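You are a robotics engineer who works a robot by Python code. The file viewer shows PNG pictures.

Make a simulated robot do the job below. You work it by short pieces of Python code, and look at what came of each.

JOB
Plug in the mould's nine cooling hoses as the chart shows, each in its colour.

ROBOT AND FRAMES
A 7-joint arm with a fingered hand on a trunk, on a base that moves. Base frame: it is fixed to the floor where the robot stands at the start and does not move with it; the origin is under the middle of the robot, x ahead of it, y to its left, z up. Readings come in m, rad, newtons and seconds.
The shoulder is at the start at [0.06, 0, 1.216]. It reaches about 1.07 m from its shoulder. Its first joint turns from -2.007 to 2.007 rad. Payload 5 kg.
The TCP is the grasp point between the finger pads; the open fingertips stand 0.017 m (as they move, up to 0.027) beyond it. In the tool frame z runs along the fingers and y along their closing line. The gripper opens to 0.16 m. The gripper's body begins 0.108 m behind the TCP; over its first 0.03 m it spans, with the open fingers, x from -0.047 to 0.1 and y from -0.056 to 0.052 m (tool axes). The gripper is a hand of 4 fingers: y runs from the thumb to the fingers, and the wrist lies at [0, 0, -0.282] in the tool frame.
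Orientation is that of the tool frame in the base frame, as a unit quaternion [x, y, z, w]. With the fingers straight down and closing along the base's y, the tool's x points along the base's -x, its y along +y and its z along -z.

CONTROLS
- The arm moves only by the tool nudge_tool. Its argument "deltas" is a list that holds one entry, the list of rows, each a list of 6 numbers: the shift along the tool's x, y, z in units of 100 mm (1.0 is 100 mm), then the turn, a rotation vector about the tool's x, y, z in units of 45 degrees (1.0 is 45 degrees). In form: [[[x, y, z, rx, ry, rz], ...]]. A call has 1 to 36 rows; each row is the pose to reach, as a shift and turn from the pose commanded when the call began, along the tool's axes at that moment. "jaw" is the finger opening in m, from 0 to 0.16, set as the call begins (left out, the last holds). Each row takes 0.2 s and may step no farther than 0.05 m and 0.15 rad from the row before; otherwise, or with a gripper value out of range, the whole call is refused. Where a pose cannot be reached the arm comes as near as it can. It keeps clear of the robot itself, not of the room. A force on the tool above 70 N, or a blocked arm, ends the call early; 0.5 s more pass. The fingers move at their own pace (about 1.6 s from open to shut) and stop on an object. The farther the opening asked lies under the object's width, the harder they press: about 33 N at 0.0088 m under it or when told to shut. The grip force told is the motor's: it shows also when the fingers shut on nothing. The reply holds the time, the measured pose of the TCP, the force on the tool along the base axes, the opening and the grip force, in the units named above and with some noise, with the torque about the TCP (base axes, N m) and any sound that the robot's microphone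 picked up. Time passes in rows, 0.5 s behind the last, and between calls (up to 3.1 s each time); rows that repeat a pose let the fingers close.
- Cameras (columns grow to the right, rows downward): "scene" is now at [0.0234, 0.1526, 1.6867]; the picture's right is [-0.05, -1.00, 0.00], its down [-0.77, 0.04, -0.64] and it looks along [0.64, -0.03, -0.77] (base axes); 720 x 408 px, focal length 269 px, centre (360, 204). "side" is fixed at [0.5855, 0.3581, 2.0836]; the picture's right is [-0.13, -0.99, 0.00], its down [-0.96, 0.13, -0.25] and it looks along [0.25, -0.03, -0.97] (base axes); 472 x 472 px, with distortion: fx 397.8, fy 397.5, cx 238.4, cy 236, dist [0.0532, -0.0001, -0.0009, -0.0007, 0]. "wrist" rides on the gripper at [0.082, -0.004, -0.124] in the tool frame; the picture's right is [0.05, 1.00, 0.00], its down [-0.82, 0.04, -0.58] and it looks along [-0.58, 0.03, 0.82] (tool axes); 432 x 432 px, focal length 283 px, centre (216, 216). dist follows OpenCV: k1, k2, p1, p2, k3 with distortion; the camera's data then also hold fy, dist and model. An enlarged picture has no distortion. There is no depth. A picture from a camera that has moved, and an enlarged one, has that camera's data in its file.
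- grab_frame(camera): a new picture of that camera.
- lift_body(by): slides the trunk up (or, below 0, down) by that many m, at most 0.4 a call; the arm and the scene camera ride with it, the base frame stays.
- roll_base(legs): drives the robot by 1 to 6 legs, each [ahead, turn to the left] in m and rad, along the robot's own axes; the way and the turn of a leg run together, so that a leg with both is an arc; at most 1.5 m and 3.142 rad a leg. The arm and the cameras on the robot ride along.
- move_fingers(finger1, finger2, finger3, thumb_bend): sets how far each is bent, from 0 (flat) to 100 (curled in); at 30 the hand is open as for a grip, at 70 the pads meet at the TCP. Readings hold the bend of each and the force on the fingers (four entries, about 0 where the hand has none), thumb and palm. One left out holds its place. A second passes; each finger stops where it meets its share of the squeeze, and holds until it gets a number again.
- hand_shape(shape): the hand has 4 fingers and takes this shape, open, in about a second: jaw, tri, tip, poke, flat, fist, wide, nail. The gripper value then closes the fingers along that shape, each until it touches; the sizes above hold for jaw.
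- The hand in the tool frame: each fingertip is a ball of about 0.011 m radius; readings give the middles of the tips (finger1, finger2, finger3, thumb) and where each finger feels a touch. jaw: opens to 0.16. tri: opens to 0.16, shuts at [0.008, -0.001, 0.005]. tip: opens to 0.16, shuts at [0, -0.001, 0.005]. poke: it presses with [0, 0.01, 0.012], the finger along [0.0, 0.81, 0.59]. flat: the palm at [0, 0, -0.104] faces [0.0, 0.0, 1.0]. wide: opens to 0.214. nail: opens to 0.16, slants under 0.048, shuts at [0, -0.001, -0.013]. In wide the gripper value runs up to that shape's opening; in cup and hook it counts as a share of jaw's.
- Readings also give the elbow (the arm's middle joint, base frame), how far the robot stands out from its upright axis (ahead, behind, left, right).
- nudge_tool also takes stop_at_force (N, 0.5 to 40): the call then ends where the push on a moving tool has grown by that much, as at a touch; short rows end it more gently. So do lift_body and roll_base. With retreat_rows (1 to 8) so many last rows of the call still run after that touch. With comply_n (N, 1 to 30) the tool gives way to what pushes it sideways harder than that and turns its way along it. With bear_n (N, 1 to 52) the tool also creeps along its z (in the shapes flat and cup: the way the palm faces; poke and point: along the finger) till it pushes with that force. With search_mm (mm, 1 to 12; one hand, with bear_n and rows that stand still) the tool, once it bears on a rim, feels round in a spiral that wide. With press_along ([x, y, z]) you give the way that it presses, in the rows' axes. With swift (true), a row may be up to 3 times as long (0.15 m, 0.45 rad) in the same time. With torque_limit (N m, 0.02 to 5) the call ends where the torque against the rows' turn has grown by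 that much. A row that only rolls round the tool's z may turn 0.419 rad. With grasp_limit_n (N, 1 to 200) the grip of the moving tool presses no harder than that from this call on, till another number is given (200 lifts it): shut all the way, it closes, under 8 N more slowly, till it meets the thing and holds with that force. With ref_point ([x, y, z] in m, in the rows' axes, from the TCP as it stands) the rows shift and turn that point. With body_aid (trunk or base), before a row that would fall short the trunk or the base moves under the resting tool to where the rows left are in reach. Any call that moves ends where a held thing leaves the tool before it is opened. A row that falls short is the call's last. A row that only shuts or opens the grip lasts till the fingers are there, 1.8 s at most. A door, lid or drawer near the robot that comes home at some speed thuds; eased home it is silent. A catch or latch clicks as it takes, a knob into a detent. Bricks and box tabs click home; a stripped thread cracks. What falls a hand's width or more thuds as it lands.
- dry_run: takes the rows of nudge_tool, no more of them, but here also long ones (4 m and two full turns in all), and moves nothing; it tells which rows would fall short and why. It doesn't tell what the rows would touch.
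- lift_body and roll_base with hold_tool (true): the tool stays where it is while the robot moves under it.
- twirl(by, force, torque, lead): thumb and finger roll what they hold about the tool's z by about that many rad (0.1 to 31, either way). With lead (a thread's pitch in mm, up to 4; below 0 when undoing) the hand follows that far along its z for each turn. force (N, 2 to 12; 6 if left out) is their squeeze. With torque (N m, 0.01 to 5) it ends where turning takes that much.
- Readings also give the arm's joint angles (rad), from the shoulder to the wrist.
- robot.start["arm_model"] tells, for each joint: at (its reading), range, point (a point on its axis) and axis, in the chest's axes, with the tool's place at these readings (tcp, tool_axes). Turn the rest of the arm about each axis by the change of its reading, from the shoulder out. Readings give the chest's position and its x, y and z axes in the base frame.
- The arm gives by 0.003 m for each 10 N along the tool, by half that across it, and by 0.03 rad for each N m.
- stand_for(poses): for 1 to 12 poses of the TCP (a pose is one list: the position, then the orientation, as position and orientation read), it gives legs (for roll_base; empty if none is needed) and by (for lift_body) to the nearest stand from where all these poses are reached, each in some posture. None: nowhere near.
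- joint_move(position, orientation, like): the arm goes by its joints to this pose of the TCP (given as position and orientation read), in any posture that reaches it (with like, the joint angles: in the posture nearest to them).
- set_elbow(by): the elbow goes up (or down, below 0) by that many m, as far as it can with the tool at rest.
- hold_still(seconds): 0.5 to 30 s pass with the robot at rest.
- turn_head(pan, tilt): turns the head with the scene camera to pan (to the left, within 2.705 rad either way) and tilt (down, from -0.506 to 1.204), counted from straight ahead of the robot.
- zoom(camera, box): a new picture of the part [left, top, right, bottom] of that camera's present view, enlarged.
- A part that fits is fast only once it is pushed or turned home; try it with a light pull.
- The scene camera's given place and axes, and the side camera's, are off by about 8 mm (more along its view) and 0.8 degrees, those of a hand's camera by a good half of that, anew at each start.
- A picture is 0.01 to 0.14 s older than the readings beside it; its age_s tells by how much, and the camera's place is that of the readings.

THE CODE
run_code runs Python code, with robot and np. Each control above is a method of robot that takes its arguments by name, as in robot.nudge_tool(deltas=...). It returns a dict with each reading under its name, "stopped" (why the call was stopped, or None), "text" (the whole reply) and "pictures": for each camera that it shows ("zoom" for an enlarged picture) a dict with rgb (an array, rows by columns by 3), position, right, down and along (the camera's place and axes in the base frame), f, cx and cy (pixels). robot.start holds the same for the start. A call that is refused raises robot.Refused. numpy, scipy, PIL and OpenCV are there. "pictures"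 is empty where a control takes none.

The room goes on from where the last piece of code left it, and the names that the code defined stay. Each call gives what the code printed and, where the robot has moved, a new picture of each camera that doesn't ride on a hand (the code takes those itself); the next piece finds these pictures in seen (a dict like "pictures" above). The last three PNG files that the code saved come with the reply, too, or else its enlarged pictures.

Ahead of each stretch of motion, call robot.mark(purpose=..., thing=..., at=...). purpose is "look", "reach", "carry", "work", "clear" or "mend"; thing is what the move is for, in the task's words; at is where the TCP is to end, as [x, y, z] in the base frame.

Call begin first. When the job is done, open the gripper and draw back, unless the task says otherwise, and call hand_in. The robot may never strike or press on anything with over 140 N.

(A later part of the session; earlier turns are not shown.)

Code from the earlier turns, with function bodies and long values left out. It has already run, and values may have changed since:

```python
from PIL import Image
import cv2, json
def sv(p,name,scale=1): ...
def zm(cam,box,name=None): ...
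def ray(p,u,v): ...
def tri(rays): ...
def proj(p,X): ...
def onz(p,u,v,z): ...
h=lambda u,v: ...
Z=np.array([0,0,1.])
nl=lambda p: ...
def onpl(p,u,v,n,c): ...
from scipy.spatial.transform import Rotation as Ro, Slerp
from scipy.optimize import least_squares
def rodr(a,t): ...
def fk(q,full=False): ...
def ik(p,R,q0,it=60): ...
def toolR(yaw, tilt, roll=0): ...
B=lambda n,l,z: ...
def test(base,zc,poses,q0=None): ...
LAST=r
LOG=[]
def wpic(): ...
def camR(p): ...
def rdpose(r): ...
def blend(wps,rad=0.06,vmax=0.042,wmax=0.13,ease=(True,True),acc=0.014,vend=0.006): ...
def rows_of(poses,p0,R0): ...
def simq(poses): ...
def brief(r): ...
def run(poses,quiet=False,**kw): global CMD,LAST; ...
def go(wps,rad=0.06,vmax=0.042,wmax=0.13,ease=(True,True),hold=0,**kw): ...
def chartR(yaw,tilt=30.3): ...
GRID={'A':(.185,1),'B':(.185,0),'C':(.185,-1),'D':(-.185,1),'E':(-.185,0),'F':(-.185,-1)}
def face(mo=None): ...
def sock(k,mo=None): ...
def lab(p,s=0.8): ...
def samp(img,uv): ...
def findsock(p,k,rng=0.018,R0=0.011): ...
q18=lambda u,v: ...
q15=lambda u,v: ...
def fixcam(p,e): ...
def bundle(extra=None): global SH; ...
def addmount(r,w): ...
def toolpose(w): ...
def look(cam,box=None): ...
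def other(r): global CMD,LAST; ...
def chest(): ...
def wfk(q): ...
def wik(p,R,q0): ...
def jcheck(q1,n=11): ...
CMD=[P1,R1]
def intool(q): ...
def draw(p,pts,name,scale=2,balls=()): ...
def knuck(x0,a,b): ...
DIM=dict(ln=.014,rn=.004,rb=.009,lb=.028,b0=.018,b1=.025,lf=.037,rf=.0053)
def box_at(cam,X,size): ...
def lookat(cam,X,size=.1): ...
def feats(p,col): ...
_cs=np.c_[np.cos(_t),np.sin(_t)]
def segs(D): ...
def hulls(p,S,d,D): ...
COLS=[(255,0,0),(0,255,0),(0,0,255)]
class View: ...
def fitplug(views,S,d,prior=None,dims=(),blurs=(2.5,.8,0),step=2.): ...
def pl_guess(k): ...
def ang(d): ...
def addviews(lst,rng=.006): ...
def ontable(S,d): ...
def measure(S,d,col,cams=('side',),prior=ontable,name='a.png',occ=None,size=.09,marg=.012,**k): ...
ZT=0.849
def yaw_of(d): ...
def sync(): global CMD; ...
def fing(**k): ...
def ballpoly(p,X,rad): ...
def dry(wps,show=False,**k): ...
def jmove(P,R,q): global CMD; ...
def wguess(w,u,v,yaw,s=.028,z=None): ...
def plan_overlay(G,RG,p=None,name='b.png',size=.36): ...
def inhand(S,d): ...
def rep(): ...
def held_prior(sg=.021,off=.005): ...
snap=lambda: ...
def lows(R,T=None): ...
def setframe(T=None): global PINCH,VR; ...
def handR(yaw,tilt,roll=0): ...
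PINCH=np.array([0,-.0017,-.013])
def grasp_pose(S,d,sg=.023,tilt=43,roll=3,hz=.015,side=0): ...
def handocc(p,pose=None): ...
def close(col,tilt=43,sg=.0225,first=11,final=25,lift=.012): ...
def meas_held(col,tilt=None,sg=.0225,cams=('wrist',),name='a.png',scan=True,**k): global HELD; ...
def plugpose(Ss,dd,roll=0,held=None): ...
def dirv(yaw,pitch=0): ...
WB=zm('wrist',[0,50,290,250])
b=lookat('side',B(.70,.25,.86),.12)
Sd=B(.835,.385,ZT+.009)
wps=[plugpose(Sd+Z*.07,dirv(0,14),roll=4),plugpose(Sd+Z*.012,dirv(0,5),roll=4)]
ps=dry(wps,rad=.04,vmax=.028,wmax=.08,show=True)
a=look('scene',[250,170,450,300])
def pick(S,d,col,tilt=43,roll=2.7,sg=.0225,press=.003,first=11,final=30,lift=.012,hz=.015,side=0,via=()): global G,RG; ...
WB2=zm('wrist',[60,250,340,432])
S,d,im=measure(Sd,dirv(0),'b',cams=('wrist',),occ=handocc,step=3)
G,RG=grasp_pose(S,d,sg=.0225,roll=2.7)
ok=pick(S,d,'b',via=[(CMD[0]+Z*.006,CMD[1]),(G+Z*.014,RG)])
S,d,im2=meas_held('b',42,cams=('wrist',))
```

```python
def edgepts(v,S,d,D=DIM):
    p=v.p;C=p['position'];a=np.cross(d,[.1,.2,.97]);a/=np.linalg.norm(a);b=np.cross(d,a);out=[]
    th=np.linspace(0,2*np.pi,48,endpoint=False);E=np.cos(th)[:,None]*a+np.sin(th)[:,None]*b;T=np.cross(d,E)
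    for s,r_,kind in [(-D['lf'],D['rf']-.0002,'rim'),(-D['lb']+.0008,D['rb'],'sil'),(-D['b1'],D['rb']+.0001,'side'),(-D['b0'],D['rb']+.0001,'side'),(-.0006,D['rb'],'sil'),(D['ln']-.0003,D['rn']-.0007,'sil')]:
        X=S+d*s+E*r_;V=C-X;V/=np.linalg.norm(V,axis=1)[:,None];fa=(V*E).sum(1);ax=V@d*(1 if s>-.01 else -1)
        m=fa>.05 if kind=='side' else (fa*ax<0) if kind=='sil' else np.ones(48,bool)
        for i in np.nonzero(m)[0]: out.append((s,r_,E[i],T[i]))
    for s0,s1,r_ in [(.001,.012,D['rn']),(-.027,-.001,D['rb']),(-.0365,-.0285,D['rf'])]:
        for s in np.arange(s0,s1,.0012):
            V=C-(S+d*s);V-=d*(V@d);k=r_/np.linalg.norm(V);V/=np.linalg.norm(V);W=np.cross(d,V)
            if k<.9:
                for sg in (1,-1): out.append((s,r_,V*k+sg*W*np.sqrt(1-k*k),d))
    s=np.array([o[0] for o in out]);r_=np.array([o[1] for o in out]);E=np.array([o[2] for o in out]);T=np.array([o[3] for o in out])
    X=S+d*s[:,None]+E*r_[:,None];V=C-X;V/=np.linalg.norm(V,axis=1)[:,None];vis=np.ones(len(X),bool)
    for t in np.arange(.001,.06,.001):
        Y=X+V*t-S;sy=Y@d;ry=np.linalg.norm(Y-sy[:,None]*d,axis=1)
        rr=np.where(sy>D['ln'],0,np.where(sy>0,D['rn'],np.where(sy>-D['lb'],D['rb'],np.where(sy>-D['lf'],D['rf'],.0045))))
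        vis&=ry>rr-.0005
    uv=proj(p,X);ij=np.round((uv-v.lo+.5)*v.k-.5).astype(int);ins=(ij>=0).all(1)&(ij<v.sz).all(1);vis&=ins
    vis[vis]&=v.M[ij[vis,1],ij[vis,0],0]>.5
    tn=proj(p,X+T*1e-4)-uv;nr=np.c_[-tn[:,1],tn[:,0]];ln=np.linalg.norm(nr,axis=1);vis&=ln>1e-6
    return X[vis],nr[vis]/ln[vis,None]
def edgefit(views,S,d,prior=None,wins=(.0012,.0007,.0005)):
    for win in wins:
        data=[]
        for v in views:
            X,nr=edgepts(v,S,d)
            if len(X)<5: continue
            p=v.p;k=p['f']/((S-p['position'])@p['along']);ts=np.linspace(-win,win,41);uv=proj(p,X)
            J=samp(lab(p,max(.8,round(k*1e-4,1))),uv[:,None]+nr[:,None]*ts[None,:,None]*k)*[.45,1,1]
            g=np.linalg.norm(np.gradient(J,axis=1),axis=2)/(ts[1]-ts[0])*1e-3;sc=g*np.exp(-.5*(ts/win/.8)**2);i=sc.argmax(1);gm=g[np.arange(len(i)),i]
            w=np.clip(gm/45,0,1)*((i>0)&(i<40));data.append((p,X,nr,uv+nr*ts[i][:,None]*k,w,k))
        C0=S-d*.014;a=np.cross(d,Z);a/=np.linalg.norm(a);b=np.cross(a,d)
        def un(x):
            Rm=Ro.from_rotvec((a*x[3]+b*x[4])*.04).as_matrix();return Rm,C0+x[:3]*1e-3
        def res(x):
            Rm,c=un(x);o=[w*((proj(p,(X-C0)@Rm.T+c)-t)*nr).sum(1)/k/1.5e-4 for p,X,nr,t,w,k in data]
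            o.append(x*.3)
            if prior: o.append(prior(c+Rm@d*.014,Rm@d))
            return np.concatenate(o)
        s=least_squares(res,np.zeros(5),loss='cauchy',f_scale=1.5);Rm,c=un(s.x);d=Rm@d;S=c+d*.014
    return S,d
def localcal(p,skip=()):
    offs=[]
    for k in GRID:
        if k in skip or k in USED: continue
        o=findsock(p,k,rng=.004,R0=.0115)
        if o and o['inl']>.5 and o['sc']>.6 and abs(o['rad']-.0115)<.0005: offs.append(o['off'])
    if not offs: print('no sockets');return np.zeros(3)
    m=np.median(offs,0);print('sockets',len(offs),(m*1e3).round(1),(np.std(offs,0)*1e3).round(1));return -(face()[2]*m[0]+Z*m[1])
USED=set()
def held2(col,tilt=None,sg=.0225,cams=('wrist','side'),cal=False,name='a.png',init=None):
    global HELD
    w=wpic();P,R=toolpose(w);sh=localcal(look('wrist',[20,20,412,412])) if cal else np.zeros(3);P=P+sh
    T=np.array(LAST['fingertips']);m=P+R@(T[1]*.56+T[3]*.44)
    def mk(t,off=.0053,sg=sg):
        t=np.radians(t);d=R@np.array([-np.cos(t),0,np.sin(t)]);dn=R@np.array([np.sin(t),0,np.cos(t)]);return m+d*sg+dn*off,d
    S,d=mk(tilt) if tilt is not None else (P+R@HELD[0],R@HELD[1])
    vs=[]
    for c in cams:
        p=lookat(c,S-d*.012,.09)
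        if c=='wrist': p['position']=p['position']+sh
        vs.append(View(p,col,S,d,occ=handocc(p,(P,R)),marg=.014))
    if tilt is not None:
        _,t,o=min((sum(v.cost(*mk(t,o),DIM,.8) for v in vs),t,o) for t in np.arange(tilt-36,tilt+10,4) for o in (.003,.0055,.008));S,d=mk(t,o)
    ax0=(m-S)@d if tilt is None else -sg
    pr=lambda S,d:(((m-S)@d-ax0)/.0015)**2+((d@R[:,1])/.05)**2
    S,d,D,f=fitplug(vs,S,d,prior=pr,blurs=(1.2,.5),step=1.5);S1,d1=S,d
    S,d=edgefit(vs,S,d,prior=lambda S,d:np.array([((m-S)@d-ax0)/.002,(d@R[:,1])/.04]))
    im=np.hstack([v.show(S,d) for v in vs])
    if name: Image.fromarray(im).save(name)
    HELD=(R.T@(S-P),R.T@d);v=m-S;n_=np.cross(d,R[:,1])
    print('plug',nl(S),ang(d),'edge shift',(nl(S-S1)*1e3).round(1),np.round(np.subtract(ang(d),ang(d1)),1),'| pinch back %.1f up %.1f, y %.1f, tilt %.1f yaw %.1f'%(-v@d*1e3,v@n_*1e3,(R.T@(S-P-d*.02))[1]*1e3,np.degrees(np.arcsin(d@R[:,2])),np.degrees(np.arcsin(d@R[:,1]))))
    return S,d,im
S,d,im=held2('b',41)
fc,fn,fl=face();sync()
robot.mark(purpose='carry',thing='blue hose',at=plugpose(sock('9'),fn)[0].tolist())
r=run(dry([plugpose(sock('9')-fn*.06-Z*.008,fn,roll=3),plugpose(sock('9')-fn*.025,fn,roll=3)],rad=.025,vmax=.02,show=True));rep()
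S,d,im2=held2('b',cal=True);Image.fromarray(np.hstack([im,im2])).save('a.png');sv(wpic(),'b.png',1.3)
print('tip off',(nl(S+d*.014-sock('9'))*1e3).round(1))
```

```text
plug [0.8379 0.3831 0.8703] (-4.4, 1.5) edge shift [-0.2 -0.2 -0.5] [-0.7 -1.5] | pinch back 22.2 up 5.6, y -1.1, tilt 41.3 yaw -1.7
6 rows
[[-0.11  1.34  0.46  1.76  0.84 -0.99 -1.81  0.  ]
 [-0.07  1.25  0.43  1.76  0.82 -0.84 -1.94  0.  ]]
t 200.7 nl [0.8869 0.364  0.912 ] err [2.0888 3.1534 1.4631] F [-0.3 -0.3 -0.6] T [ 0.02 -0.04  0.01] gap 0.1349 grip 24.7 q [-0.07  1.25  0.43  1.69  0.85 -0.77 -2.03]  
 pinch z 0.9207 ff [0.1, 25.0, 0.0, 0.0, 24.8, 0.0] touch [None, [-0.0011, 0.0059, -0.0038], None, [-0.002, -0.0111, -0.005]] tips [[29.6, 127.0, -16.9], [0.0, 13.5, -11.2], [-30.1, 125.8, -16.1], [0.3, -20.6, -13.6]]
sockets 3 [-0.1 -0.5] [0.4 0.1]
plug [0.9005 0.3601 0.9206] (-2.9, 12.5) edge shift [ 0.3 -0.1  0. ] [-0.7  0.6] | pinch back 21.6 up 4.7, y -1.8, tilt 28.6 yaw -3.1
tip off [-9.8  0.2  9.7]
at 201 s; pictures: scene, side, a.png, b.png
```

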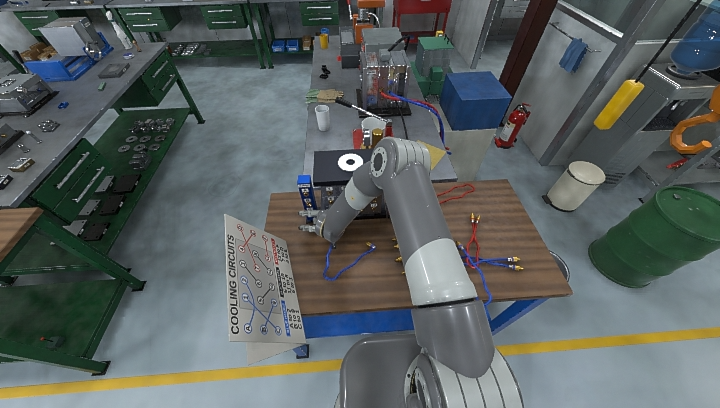

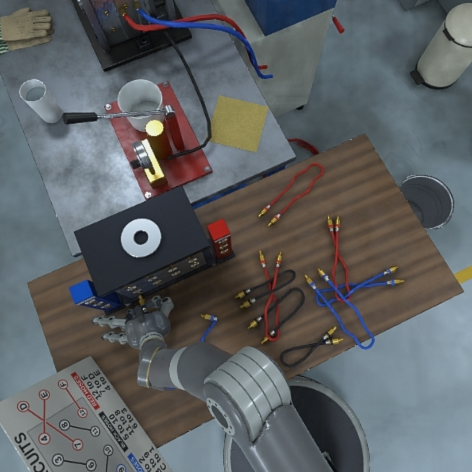

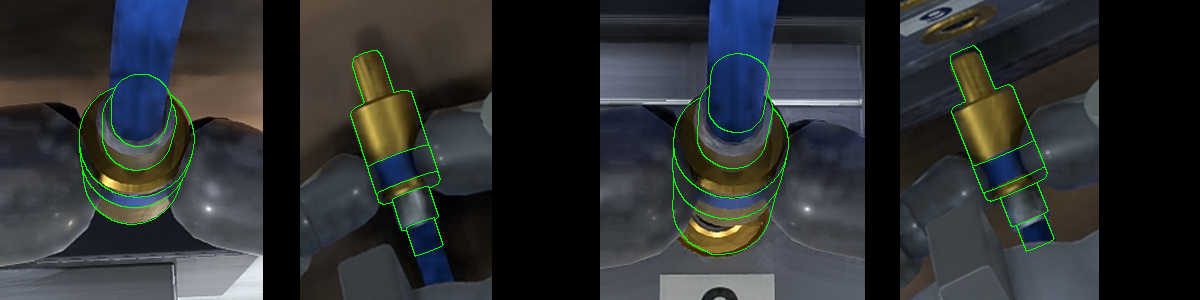

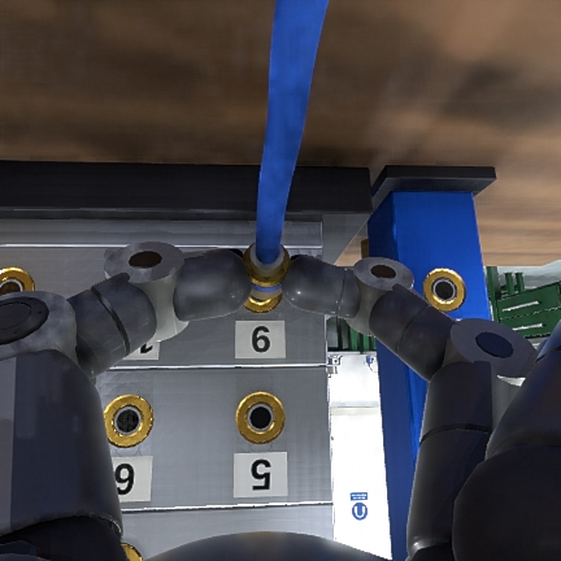

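```python
def _bg(s,ss):
    if not hasattr(s,'bg'):
        im=np.zeros((s.sz[1]*ss,s.sz[0]*ss,3),np.uint8);fc,fn,fl=face()
        for k in GRID:
            X=sock(k)
            if (X-s.p['position'])@s.p['along']<.04 or (X-s.p['position'])@fn<0: continue
            for r_,c in ((.0115,(255,0,0)),(.0056,(0,0,0))):
                poly=proj(s.p,X+r_*_cs@np.array([fl,Z]))
                if np.abs(poly).max()<5000: cv2.fillConvexPoly(im,np.round(((poly-s.lo+.5)*s.k*ss-.5)*16).astype(np.int32),c,shift=4)
        s.bg=im
    return s.bg.copy()
def _rend(s,S,d,D,ss=4):
    im=_bg(s,ss)
    for poly,c in hulls(s.p,S,d,D): cv2.fillConvexPoly(im,np.round(((poly-s.lo+.5)*s.k*ss-.5)*16).astype(np.int32),COLS[c],shift=4)
    return cv2.resize(im,tuple(s.sz),interpolation=cv2.INTER_AREA)[...,:2].astype(np.float32)/255
View.rend=_rend
_show=View.show
View.show=lambda s,S,d,D=None,size=600:_show(s,S,d,D,size)
S,d,im=held2('b',41,cal=True)
View.show=_show
print('tip off',(nl(S+d*.014-sock('9'))*1e3).round(1))
p=lookat('wrist',S-d*.012,.05);F=feats(p,'b');Image.fromarray(np.hstack([p['rgb'],(np.dstack([F,F[...,0]*0])*255).astype(np.uint8)])).save('b.png')
```

```text
sockets 3 [-0.1 -0.5] [0.4 0.1]
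plug [0.9001 0.3609 0.9176] (-1.5, 6.7) edge shift [-0.   0.4 -1.7] [ 0.3 -2.6] | pinch back 21.3 up 5.5, y -1.5, tilt 34.5 yaw -2.1
tip off [-9.9  1.3  5.2]
at 201 s; pictures: a.png, b.png
```

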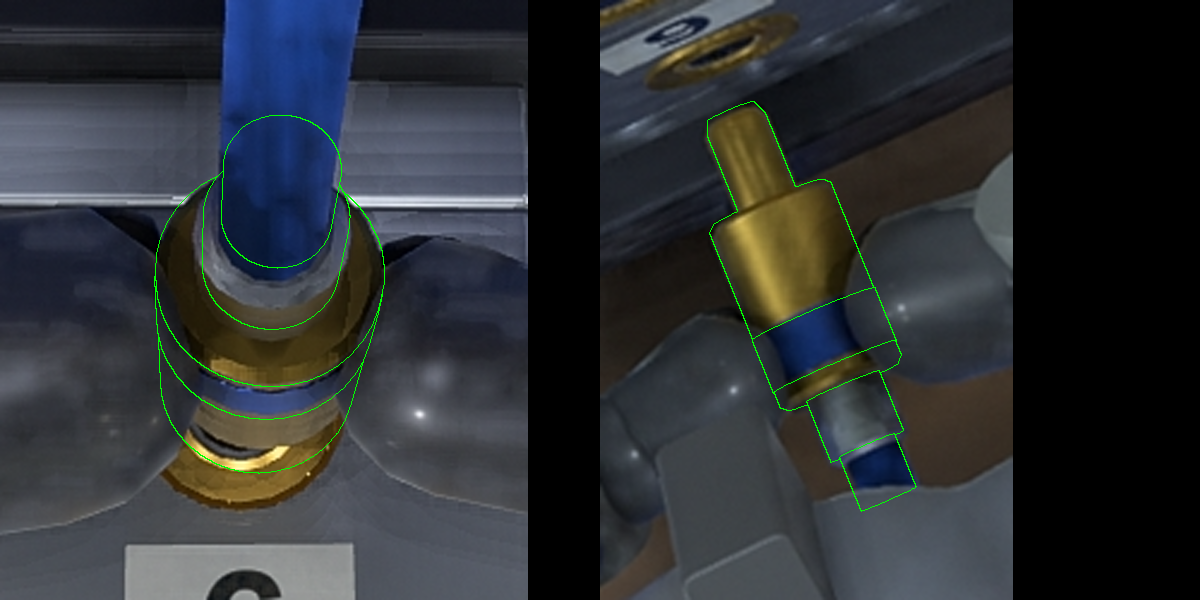

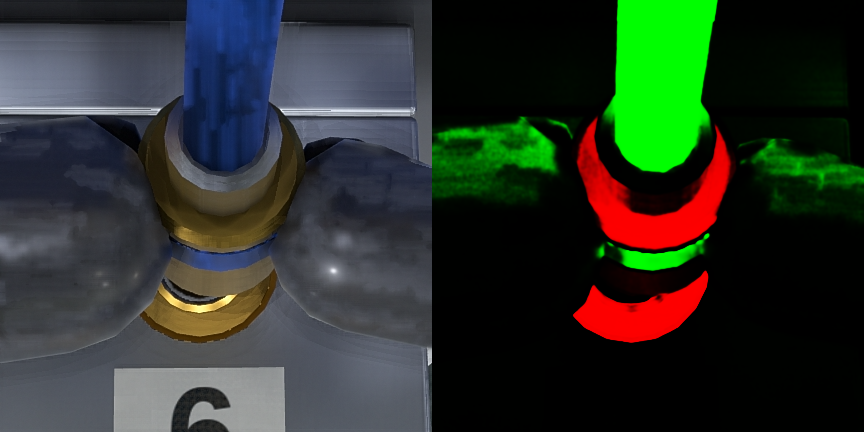

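```python
ARCS=[(-.037,.0041,70,1.),(-.037,.0053,75,.4),(-.025,.009,32,1.),(-.017,.009,28,1.),(-.0007,.0089,25,1.)]
def arcsearch(p,S,d,piv=.021,dth=np.arange(-14,14.1,.5),dz=np.arange(-3,3.01,.12),dy=np.arange(-1.5,1.51,.5)):
    k=p['f']/((S-p['position'])@p['along']);I=lab(p,max(1.,round(k*1.2e-4,1)))*np.array([.5,1,1],np.float32);gy,gx=np.gradient(I,axis=(0,1));Gd=np.dstack([gx,gy])*k*1e-3
    C=S-d*piv;y=np.cross(Z,d);y/=np.linalg.norm(y);best=[];up0=np.cross(d,y)
    for t in dth:
        dd=rodr(y,-np.radians(t))@d;V=p['position']-C;V-=dd*(V@dd);V/=np.linalg.norm(V);W=np.cross(dd,V);tot=0
        for s,r_,half,wt in ARCS:
            a=np.radians(np.linspace(-half,half,11));E=np.cos(a)[:,None]*V+np.sin(a)[:,None]*W;X=C+dd*(s+piv)+E*r_
            tn=proj(p,X+np.cross(dd,E)*1e-4)-proj(p,X);nr=np.c_[-tn[:,1],tn[:,0]];nr/=np.linalg.norm(nr,axis=1)[:,None]
            uv=proj(p,X[None,None]+dz[:,None,None,None]*1e-3*up0+dy[None,:,None,None]*1e-3*y).astype(np.float32)
            sh=uv.shape;u=uv[...,0].reshape(sh[0],-1);v=uv[...,1].reshape(sh[0],-1)
            g=cv2.remap(Gd[...,:3].astype(np.float32),u,v,cv2.INTER_LINEAR).reshape(*sh[:3],3)*nr[:,0,None]+cv2.remap(Gd[...,3:].astype(np.float32),u,v,cv2.INTER_LINEAR).reshape(*sh[:3],3)*nr[:,1,None]
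            tot=tot+wt*np.sqrt(np.minimum(np.linalg.norm(g,axis=-1),80)).mean(-1)
        i,j=np.unravel_index(tot.argmax(),tot.shape);best.append((tot.max(),t,dz[i],dy[j]))
    sc,t,z_,y_=max(best);dd=rodr(y,-np.radians(t))@d;alt=max([b for b in best if abs(b[1]-t)>3] or [(0,0,0,0)])
    return C+up0*z_*1e-3+y*y_*1e-3+dd*piv,dd,(round(float(sc),1),float(t),round(float(z_),1),float(y_),'alt',round(float(alt[0]),1),float(alt[1]))
def held2(col,tilt=None,sg=.0225,side=True,cal=False,name='a.png',size=300,wide=False):
    global HELD
    w=wpic();P,R=toolpose(w);sh=localcal(look('wrist',[20,20,412,412])) if cal else np.zeros(3);P=P+sh
    T=np.array(LAST['fingertips']);m=P+R@(T[1]*.56+T[3]*.44)
    if tilt is not None:
        t=np.radians(tilt);d=R@np.array([-np.cos(t),-.025,np.sin(t)]);d/=np.linalg.norm(d);S=m+d*sg+R@np.array([np.sin(t),0,np.cos(t)])*.0053;S+=R[:,1]*(-.0022-(R.T@(S-d*sg-P))[1])
    else: S,d=P+R@HELD[0],R@HELD[1]
    pw=lookat('wrist',S-d*.018,.055);pw['position']=pw['position']+sh
    S,d,info=arcsearch(pw,S,d,piv=(S-m)@d,**(dict(dth=np.arange(-14,32.1,.5),dz=np.arange(-6,3.01,.12)) if wide else {}))
    vs=[View(pw,col,S,d,occ=handocc(pw,(P,R)),marg=.008)]
    if side:
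        ps=lookat('side',S-d*.012,.09);v=View(ps,col,S,d,occ=handocc(ps,(P,R)),marg=.012);S0,d0=S,d;u=np.cross(d0,R[:,1])
        pr=lambda S,d:(((S-S0)@u)/.0003)**2+(((d-d0)@u)/.01)**2+(((S-S0)@d0)/.002)**2+((d@R[:,1])/.06)**2+(((S-d*.02-S0+d0*.02)@R[:,1])/.001)**2
        S,d,D,f=fitplug([v],S,d,prior=pr,blurs=(1.,.4),step=1.2);vs.append(v)
        S,d,info=arcsearch(pw,S,d,piv=(S-m)@d,dth=np.arange(-5,5.1,.25),dz=np.arange(-1.5,1.51,.06),dy=np.array([0.]));info=(info,)
    S1,d1=S,d;u=np.cross(d1,R[:,1])
    S,d=edgefit(vs,S,d,prior=lambda S,d:np.array([((S-S1)@d1)/.001,((d-d1)@R[:,1])/.02,((d-d1)@u)/.005,((S-S1)@u)/.0002]),wins=(.0007,.0005))
    im=np.hstack([v.show(S,d,size=size) for v in vs])
    if name: Image.fromarray(im).save(name)
    HELD=(R.T@(S-P),R.T@d);v=m-S;n_=np.cross(d,R[:,1])
    print('plug',nl(S),ang(d),info,'| pinch back %.1f up %.1f, y %.1f, tilt %.1f yaw %.1f'%(-v@d*1e3,v@n_*1e3,(R.T@(S-P-d*.02))[1]*1e3,np.degrees(np.arcsin(d@R[:,2])),np.degrees(np.arcsin(d@R[:,1]))))
    return S,d,im
S,d,im=held2('b',41,cal=True,size=450)
print('tip off',(nl(S+d*.014-sock('9'))*1e3).round(1))
```

```text
sockets 3 [-0.1 -0.5] [0.4 0.1]
plug [0.8999 0.3612 0.9156] (0.2, 1.7) ((25.0, -1.0, 0.3, 0.0, 'alt', 23.1, 2.25),) | pinch back 21.4 up 5.5, y -1.9, tilt 39.6 yaw -0.6
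tip off [-10.    2.    2.1]
at 201 s; pictures: a.png
```

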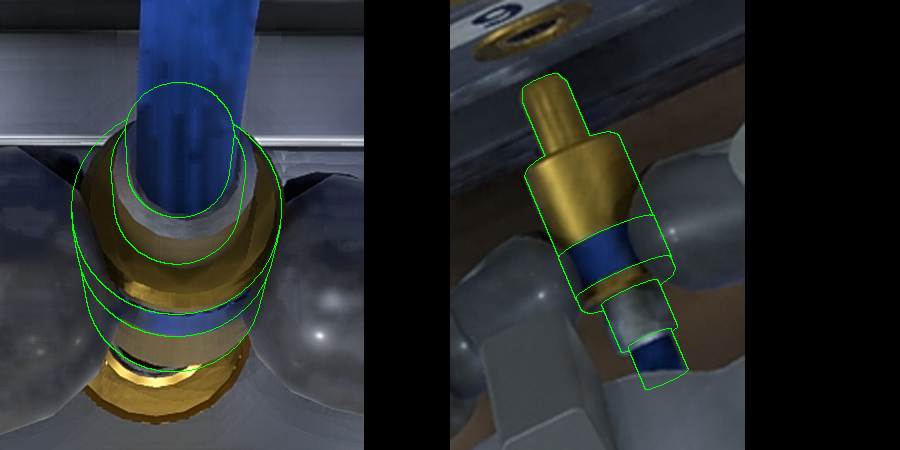

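```python
def rel(S,d,S1,d1):
    """commanded pose that takes the plug from (S,d) to (S1,d1)"""
    ax=np.cross(d,d1);Rm=Ro.from_rotvec(ax/max(np.linalg.norm(ax),1e-9)*np.arcsin(min(1,np.linalg.norm(ax)))).as_matrix()
    return S1+Rm@(CMD[0]-S),Rm@CMD[1]
def depth(k):
    P,R=toolpose(wpic());S=(P+np.array(LAST['position']))/2+R@HELD[0];return (nl(S-sock(k))*1e3).round(1)
fc,fn,fl=face();robot.mark(purpose='work',thing='blue hose',at=plugpose(sock('9'),fn)[0].tolist())
d1=rodr(Z,np.radians(1.))@fn;St=S-fl*.0002-Z*.0003
dt=dirv(-.5,1.)
P0,R0_=rel(St,dt,sock('9')-d1*.014-fn*.002,d1)
ps=blend([tuple(CMD),(P0,R0_)],vmax=.005)+[(P0+fn*x,R0_) for x in np.arange(.002,.0201,.002)]
r=run(ps,stop_at_force=10);rep();print('shoulder off',depth('9'));print(r['text'][-250:])
sv(lookat('side',sock('9')-fn*.02,.1),'a.png',1.3)
```

```text
t 203.5 nl [0.9031 0.3611 0.9103] err [0. 0. 0.] F [-2.7 -0.9  1.1] T [-0.02  0.01 -0.04] gap 0.1344 grip 26.3 q [-0.08  1.25  0.4   1.63  0.84 -0.66 -2.09] STOP stopped in row 12: the force on the tool changed by as much as was asked; the commanded pose now lies on the row's line, as far along as the tool got 
 pinch z 0.9192 ff [0.0, 25.8, 0.0, 0.1, 26.3, 0.0] touch [None, [-0.001, 0.0078, -0.0038], None, [-0.0014, -0.0107, -0.0051]] tips [[29.6, 127.0, -16.9], [0.0, 13.5, -11.2], [-30.1, 125.8, -16.1], [0.0, -18.7, -13.6]]
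shoulder off [-7.5  0.  -0.3]
3, 0.2956, 0.0003], [-0.2956, 0.9553, -0.0001], [-0.0003, 0.0, 1.0]]
head pan, tilt: [-0.051, 0.876]
stopped in row 12: the force on the tool changed by as much as was asked; the commanded pose now lies on the row's line, as far along as the tool got
at 204 s; pictures: scene, side, a.png
```

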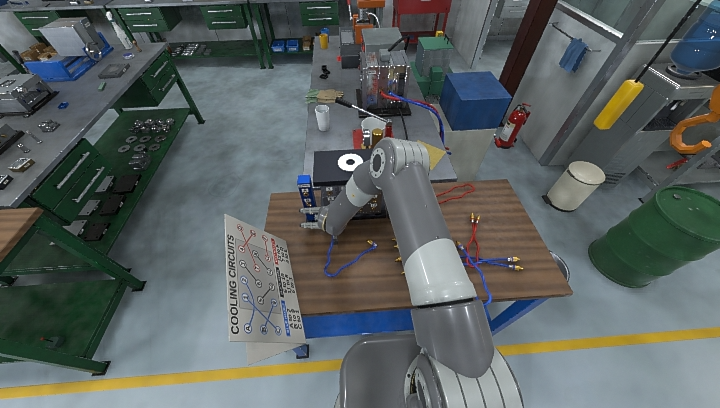

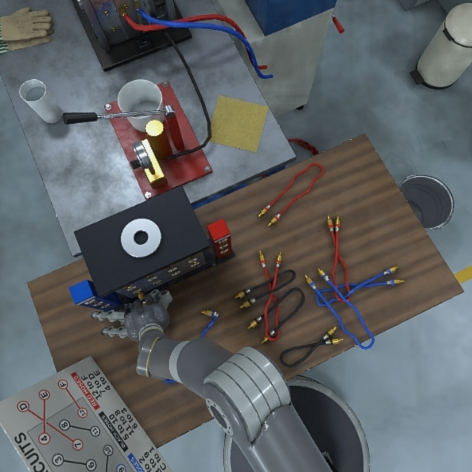

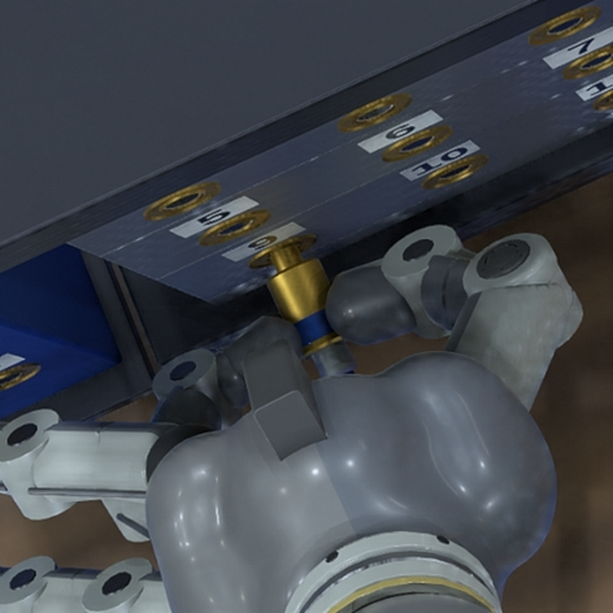

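```python
def snd(r):
    known=('time','position','orientation','force','wrist_torque','finger','grasp_force','shape','bend','touch','joint','elbow','trunk','robot x','stands','chest','head pan')
    x=[l for l in r['text'].split('\n') if not l.startswith(known)]
    if x: print('  >>',x)
P0,R0_=CMD
r=run([(P0+fn*x,R0_) for x in np.arange(.002,.0141,.002)],stop_at_force=25);rep();snd(r);print('shoulder off',depth('9'))
sv(lookat('side',sock('9')-fn*.015,.06),'a.png',1.3);sv(lookat('wrist',sock('9')-fn*.02,.07),'b.png',1.)
```

```text
t 205.2 nl [0.9101 0.3607 0.91  ] err [-6.9764 -0.3219 -0.3   ] F [-16.2  -1.9   2.3] T [ 0.04 -0.06 -0.07] gap 0.1344 grip 31.1 q [-0.09  1.25  0.38  1.6   0.85 -0.63 -2.11]  
 pinch z 0.9198 ff [0.1, 29.7, 0.4, 0.1, 31.9, 0.0] touch [None, [0.0009, 0.0073, -0.0034], [-0.0369, 0.1184, -0.0141], [-0.0034, -0.0112, -0.0032]] tips [[29.6, 127.0, -16.9], [-0.1, 14.0, -12.1], [-30.1, 125.8, -16.1], [0.0, -18.7, -13.6]]
shoulder off [-0.4 -0.5 -0.2]
at 205 s; pictures: scene, side, a.png, b.png
```

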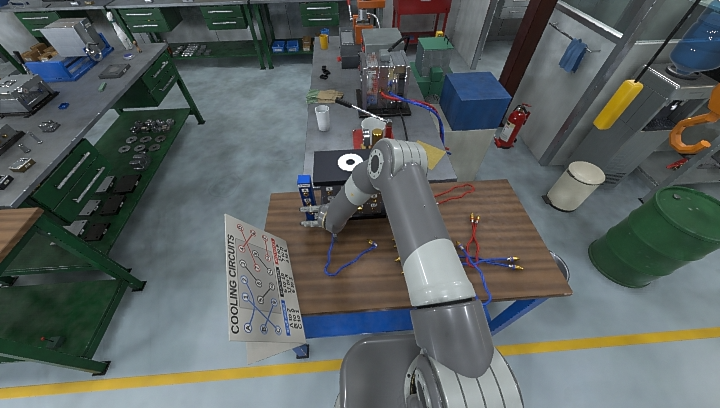

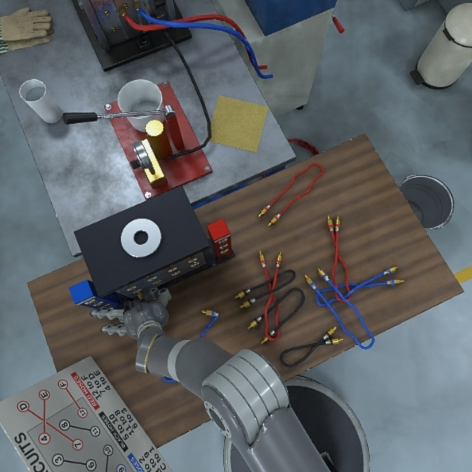

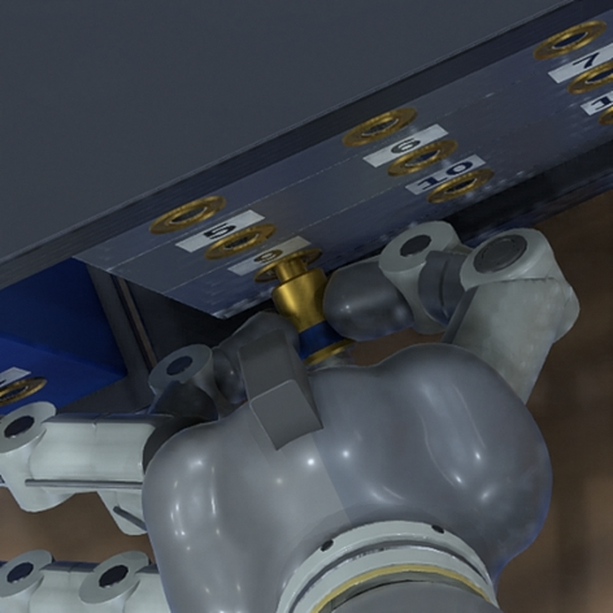

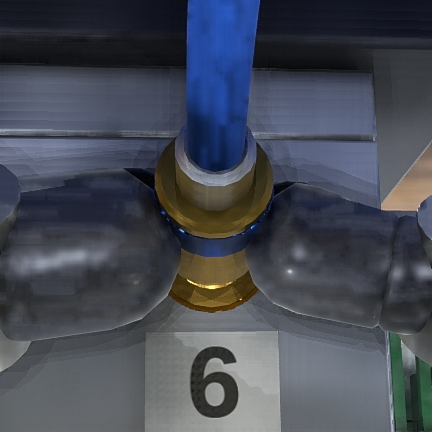

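```python
for t in LOG[-2:]: print([l for l in t.split('\n') if 'sound' in l or 'click' in l or 'hear' in l])
S,d,im=held2('b',38,sg=.016,cal=True,size=450,wide=True)
print('shoulder off',(nl(S-sock('9'))*1e3).round(1),'tip off',(nl(S+d*.014-sock('9'))*1e3).round(1))
```

```text
[]
[]
sockets 2 [-0.2  0.1] [0.3 0.1]
plug [0.9184 0.3589 0.9139] (3.1, 5.3) ((21.0, -1.25, -0.2, 0.0, 'alt', 17.0, 2.0),) | pinch back 16.1 up 7.1, y -2.0, tilt 34.7 yaw 1.1
shoulder off [-5.5 -0.3 -0. ] tip off [8.4 0.5 1.3]
at 205 s; pictures: a.png
```

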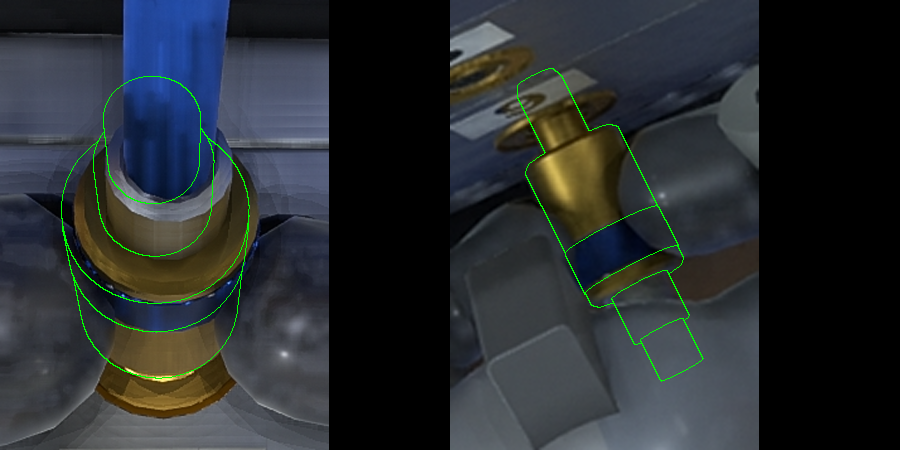

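```python
Pc,Rc_=CMD
r=run([(Pc-fn*.004,Rc_),(Pc-fn*.007,Rc_)]);rep()
Pc=CMD[0]
r=run([(Pc,Rc_),(Pc,Rc_),(Pc,Rc_),(Pc-fn*.006-Z*.001,Rc_),(Pc-fn*.015-Z*.003,Rc_),(Pc-fn*.021-Z*.004,Rc_)],jaw=.026);rep();snd(r)
def insock(k,col,dep=.0055,name='a.png',size=400,pitch=4):
    w=wpic();P,R=toolpose(w);sh=localcal(look('wrist',[20,20,412,412]));P=P+sh;fc,fn,fl=face()
    d=dirv(ang(fn)[0],pitch);S=sock(k)-d*dep
    pw=lookat('wrist',S-d*.018,.06);pw['position']=pw['position']+sh;ps=lookat('side',S-d*.012,.09)
    vs=[View(pw,col,S,d,occ=handocc(pw,(P,R)),marg=.01),View(ps,col,S,d,occ=handocc(ps,(P,R)),marg=.012)]
    def pr(S,d):
        t=((sock(k)-S)@fn)/(d@fn);e=S+d*(t+.003)-sock(k);return np.array([e@fl/.0005,e[2]/.0005])
    best=min((vs[1].cost(sock(k)-d*x,d,dict(DIM,ln=max(x,.0021)),.4),x) for x in np.arange(-.002,.016,.0003));S=sock(k)-d*best[1]
    S,d,info=arcsearch(pw,S,d,piv=-best[1]-.003,dth=np.arange(-10,12,.4),dz=np.arange(-.8,.81,.1),dy=np.arange(-.8,.81,.4))
    S,d=edgefit(vs,S,d,prior=pr,wins=(.001,.0006))
    Image.fromarray(np.hstack([v.show(S,d,size=size) for v in vs])).save(name)
    T=np.array(LAST['fingertips']);m=P+R@(T[1]*.56+T[3]*.44);v=m-S
    print('gap %.1f mm'%((sock(k)-S)@fn*1e3),'dir',ang(d),info,'pinch back %.1f left %.1f up %.1f'%(-v@d*1e3,v@np.cross(Z,d)*1e3,v@np.cross(d,np.cross(Z,d))*1e3));return S,d,m
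S,d,m=insock('9','b')
```

```text
t 205.8 nl [0.91   0.3607 0.9102] err [-0.1025 -0.4199 -0.1   ] F [-5.1  0.5  0.2] T [ 0.05  0.02 -0.04] gap 0.1345 grip 28.3 q [-0.09  1.25  0.39  1.61  0.85 -0.64 -2.1 ]  
 pinch z 0.9209 ff [0.0, 28.1, 0.2, 0.1, 28.2, 0.0] touch [None, [0.0013, 0.0067, -0.0031], None, [-0.0038, -0.0108, -0.0034]] tips [[29.6, 127.0, -16.9], [0.3, 14.1, -10.7], [-30.1, 125.8, -16.1], [0.0, -18.7, -13.6]]
t 208.3 nl [0.89   0.3596 0.9063] err [ 0.8876 -1.5901  0.    ] F [ 0.2  0.5 -0.5] T [0.03 0.02 0.  ] gap 0.0259 grip 0.2 q [-0.07  1.25  0.41  1.67  0.82 -0.7  -2.05]  
 pinch z 0.9156 ff [0.0, 0.1, 0.1, 0.0, 0.0, 0.0] touch None tips [[29.4, 125.1, -15.7], [0.4, 24.1, -11.7], [-29.7, 120.5, -12.3], [0.4, -26.2, -14.4]]
sockets 2 [ 1.1 -0.3] [0. 0.]
gap 6.0 mm dir (0.3, 2.8) (26.8, 8.881784197001252e-15, 0.5, -0.4, 'alt', 18.1, -3.199999999999994) pinch back 37.3 left 1.6 up 3.8
at 208 s; pictures: scene, side, a.png
```

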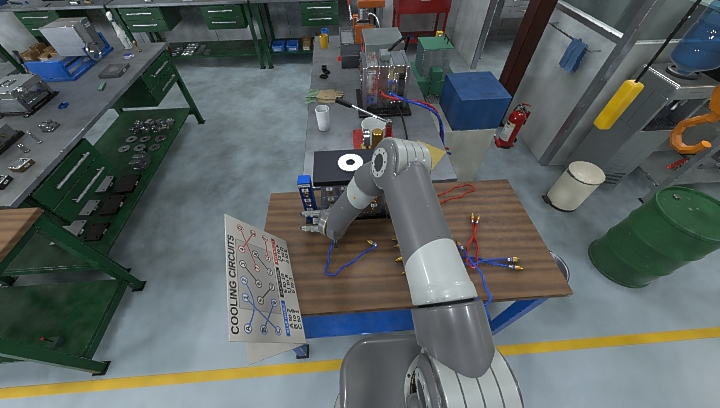

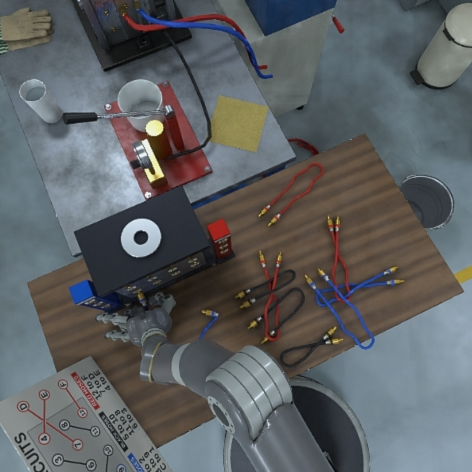

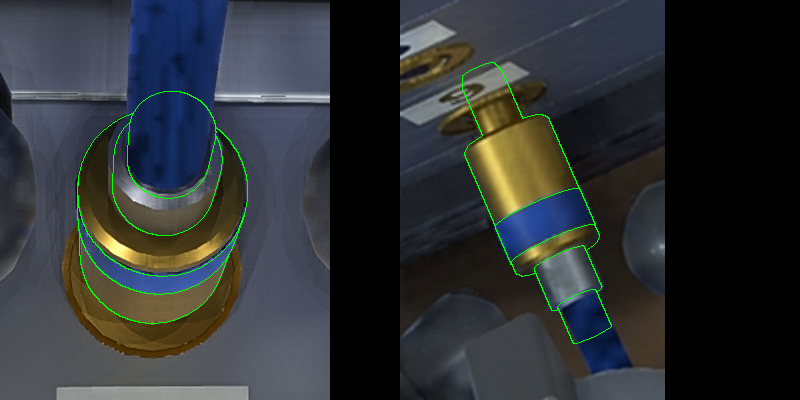

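```python
import inspect
sv(look('side'),'a.png',2);sv(look('scene'),'b.png',1.5);sv(look('wrist'),'c.png',2)
print(nl(CMD[0]),HELD)
```

```text
[0.8891 0.3612 0.9063] (array([-0.0093, -0.0017,  0.0023]), array([-0.8217,  0.0189,  0.5697]))
at 208 s; pictures: a.png, b.png, c.png
```

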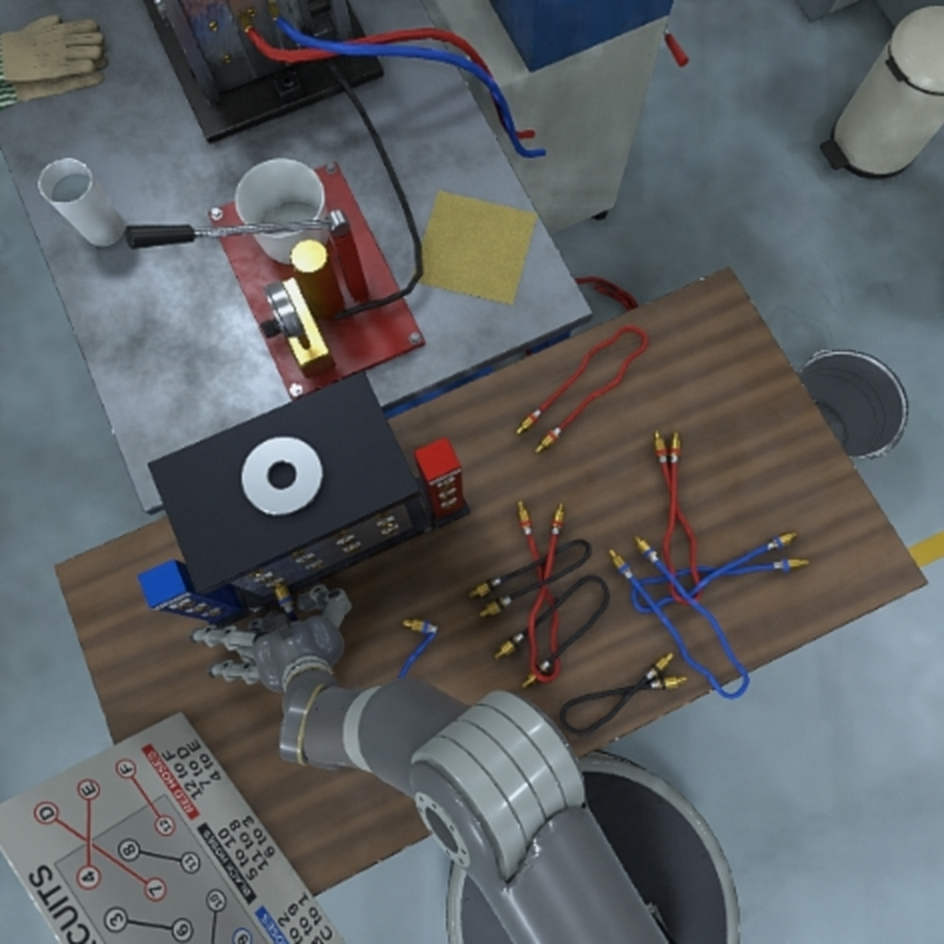

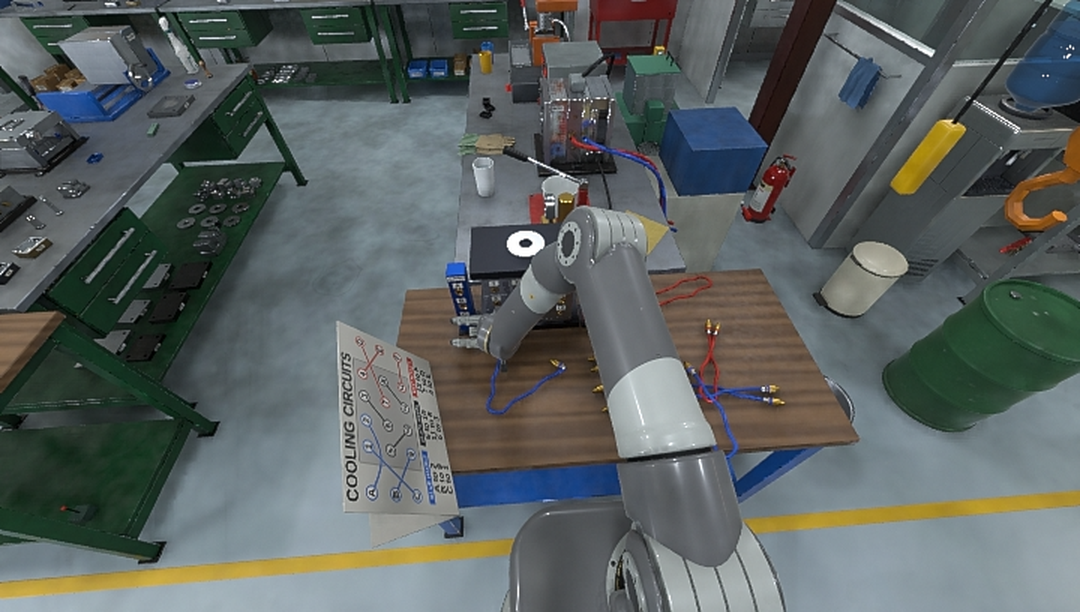

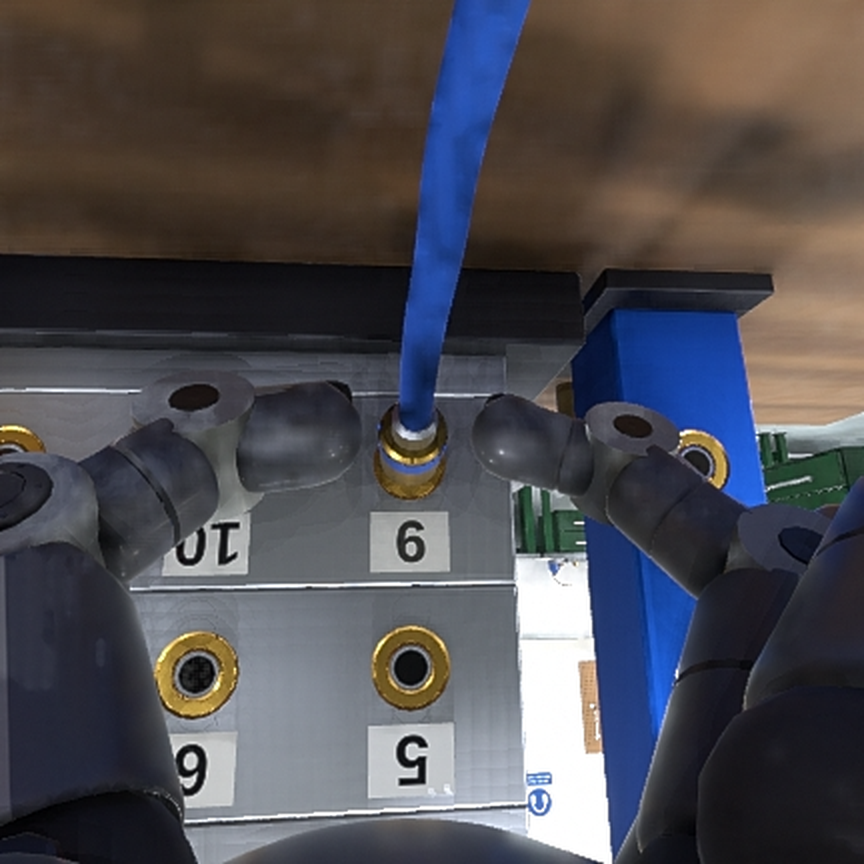

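```python
import re
for t in LOG[-16:]:
    d_={}
    for l in t.split('\n'):
        if ':' in l:
            k,v=l.split(':',1);d_[k]=v.strip()
    try:
        print(d_['time'],nl(np.array(eval(d_['position']))).round(4),'F',nl(np.array(eval(d_['force']))).round(1),'gap',d_['finger_gap'],'ff',d_['finger forces'],[l for l in t.split('\n') if 'stop' in l.lower() or 'sound' in l.lower()])
    except Exception as e: print('x',e,t[:100])
S,d,m=insock('9','b')
print(DIM)
p=lookat('wrist',S-d*.02,.09);sv(p,'b.png',1)
```

```text
174.4 [ 0.8137 -0.2672  1.3668] F [-0.   0.3 -2.1] gap 0.1342 ff [0.0, 20.1, 0.0, 0.0, 20.4, 0.1] []
179.7 [0.8046 0.2831 1.4029] F [ 0.8 -0.2 -1.2] gap 0.1341 ff [0.1, 20.1, 0.1, 0.0, 20.5, 0.0] []
187.2 [0.8235 0.4233 1.0559] F [0.2 0.4 0. ] gap 0.1342 ff [0.1, 19.9, 0.0, 0.0, 20.5, 0.1] []
189.7 [0.8191 0.3889 0.8679] F [ 0.5  0.2 -0.1] gap 0.1341 ff [0.0, 19.8, 0.1, 0.0, 20.3, 0.1] []
191.0 [0.8214 0.3884 0.859 ] F [-0.7 -0.6  0.1] gap 0.1342 ff [0.0, 20.5, 0.0, 0.0, 21.5, 0.0] ["stopped in row 4: the force on the tool changed by as much as was asked; the commanded pose now lies on the row's line, as far along as the tool got"]
192.6 [0.8224 0.3882 0.8586] F [ 0.1  0.1 -0.5] gap 0.0275 ff [0.1, 0.1, 0.0, 0.0, 0.1, 0.0] []
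194.3 [0.8256 0.3869 0.8552] F [ 0.3 -0.7  7. ] gap 0.028 ff [2.6, 0.1, 0.1, 0.1, 4.8, 0.1] []
195.8 [0.8248 0.3897 0.8537] F [-0.4  1.   6.7] gap 0.0115 ff [4.7, 8.0, 0.0, 0.1, 10.5, 0.0] []
196.7 [0.8246 0.3867 0.8668] F [-0.7 -0.3 -0.2] gap 0.01 ff [0.9, 4.7, 0.0, 0.0, 4.7, 0.0] []
198.0 [0.8231 0.3896 0.8682] F [-0.1  2.4  2.5] gap 0.0079 ff [4.2, 25.0, 0.0, 0.0, 25.1, 0.0] []
198.9 [0.8249 0.386  0.8669] F [ 0.4  0.2 -0.6] gap 0.1354 ff [0.0, 25.1, 0.0, 0.0, 25.2, 0.1] []
200.7 [0.8869 0.364  0.912 ] F [-0.3 -0.3 -0.6] gap 0.1349 ff [0.1, 25.0, 0.0, 0.0, 24.8, 0.0] []
203.5 [0.9031 0.3611 0.9103] F [-2.7 -0.9  1.1] gap 0.1344 ff [0.0, 25.8, 0.0, 0.1, 26.3, 0.0] ["stopped in row 12: the force on the tool changed by as much as was asked; the commanded pose now lies on the row's line, as far along as the tool got"]
205.2 [0.9101 0.3607 0.91  ] F [-16.2  -1.9   2.3] gap 0.1344 ff [0.1, 29.7, 0.4, 0.1, 31.9, 0.0] []
205.8 [0.91   0.3607 0.9102] F [-5.1  0.5  0.2] gap 0.1345 ff [0.0, 28.1, 0.2, 0.1, 28.2, 0.0] []
208.3 [0.89   0.3596 0.9063] F [ 0.2  0.5 -0.5] gap 0.0259 ff [0.0, 0.1, 0.1, 0.0, 0.0, 0.0] []
sockets 2 [ 1.1 -0.3] [0. 0.]
gap 6.0 mm dir (0.4, 2.7) (27.2, 8.881784197001252e-15, 0.5, -0.4, 'alt', 18.4, -3.199999999999994) pinch back 37.3 left 1.6 up 3.7
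{'ln': 0.014, 'rn': 0.0042, 'rb': 0.0089, 'lb': 0.028, 'b0': 0.017, 'b1': 0.025, 'lf': 0.037, 'rf': 0.0053}
at 208 s; pictures: a.png, b.png
```

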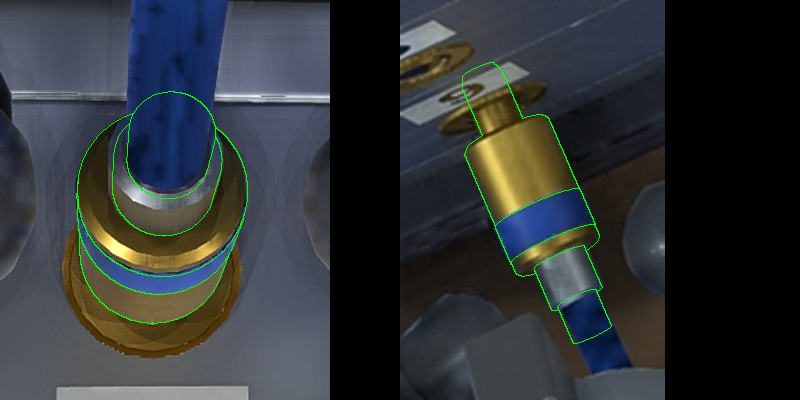

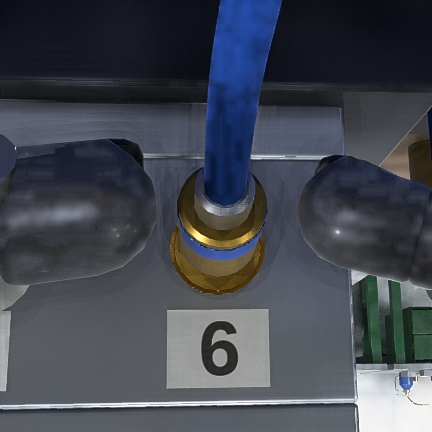

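```python
fc,fn,fl=face()
robot.mark(purpose='work',thing='blue hose plug, port 9',at=(CMD[0]+fn*.008-Z*.003).tolist())
P0,R0=CMD[0].copy(),CMD[1].copy()
tgt=P0-Z*.003-fl*.0008
r=run([((P0+tgt)/2,R0),(tgt,R0),(tgt,R0),(tgt,R0),(tgt,R0)],jaw=0.0,grasp_limit_n=20);rep();snd(r)
S,d,m=insock('9','b')
```

```text
t 209.8 nl [0.8902 0.3606 0.9028] err [ 1.1053  0.1919 -0.5   ] F [0.  2.  0.1] T [-0.02  0.05 -0.01] gap 0.0062 grip 9.2 q [-0.07  1.26  0.41  1.66  0.82 -0.7  -2.05]  
 pinch z 0.9136 ff [0.1, 13.4, 0.0, 0.0, 12.1, 0.0] touch [None, [-0.0049, 0.0065, -0.0043], None, [-0.0061, -0.0098, -0.0035]] tips [[30.5, 120.2, -10.7], [0.1, 13.1, -10.3], [-30.1, 118.3, -7.7], [-0.3, -18.3, -13.9]]
  >> ['mean force: [-0.09, 0.76, 0.46]']
sockets 2 [0.3 1.3] [0.2 0.1]
gap 6.0 mm dir (0.6, 2.4) (26.8, -0.3999999999999915, 0.2, -0.4, 'alt', 18.7, 4.000000000000012) pinch back 36.4 left -0.5 up -0.6
at 210 s; pictures: scene, side, a.png
```

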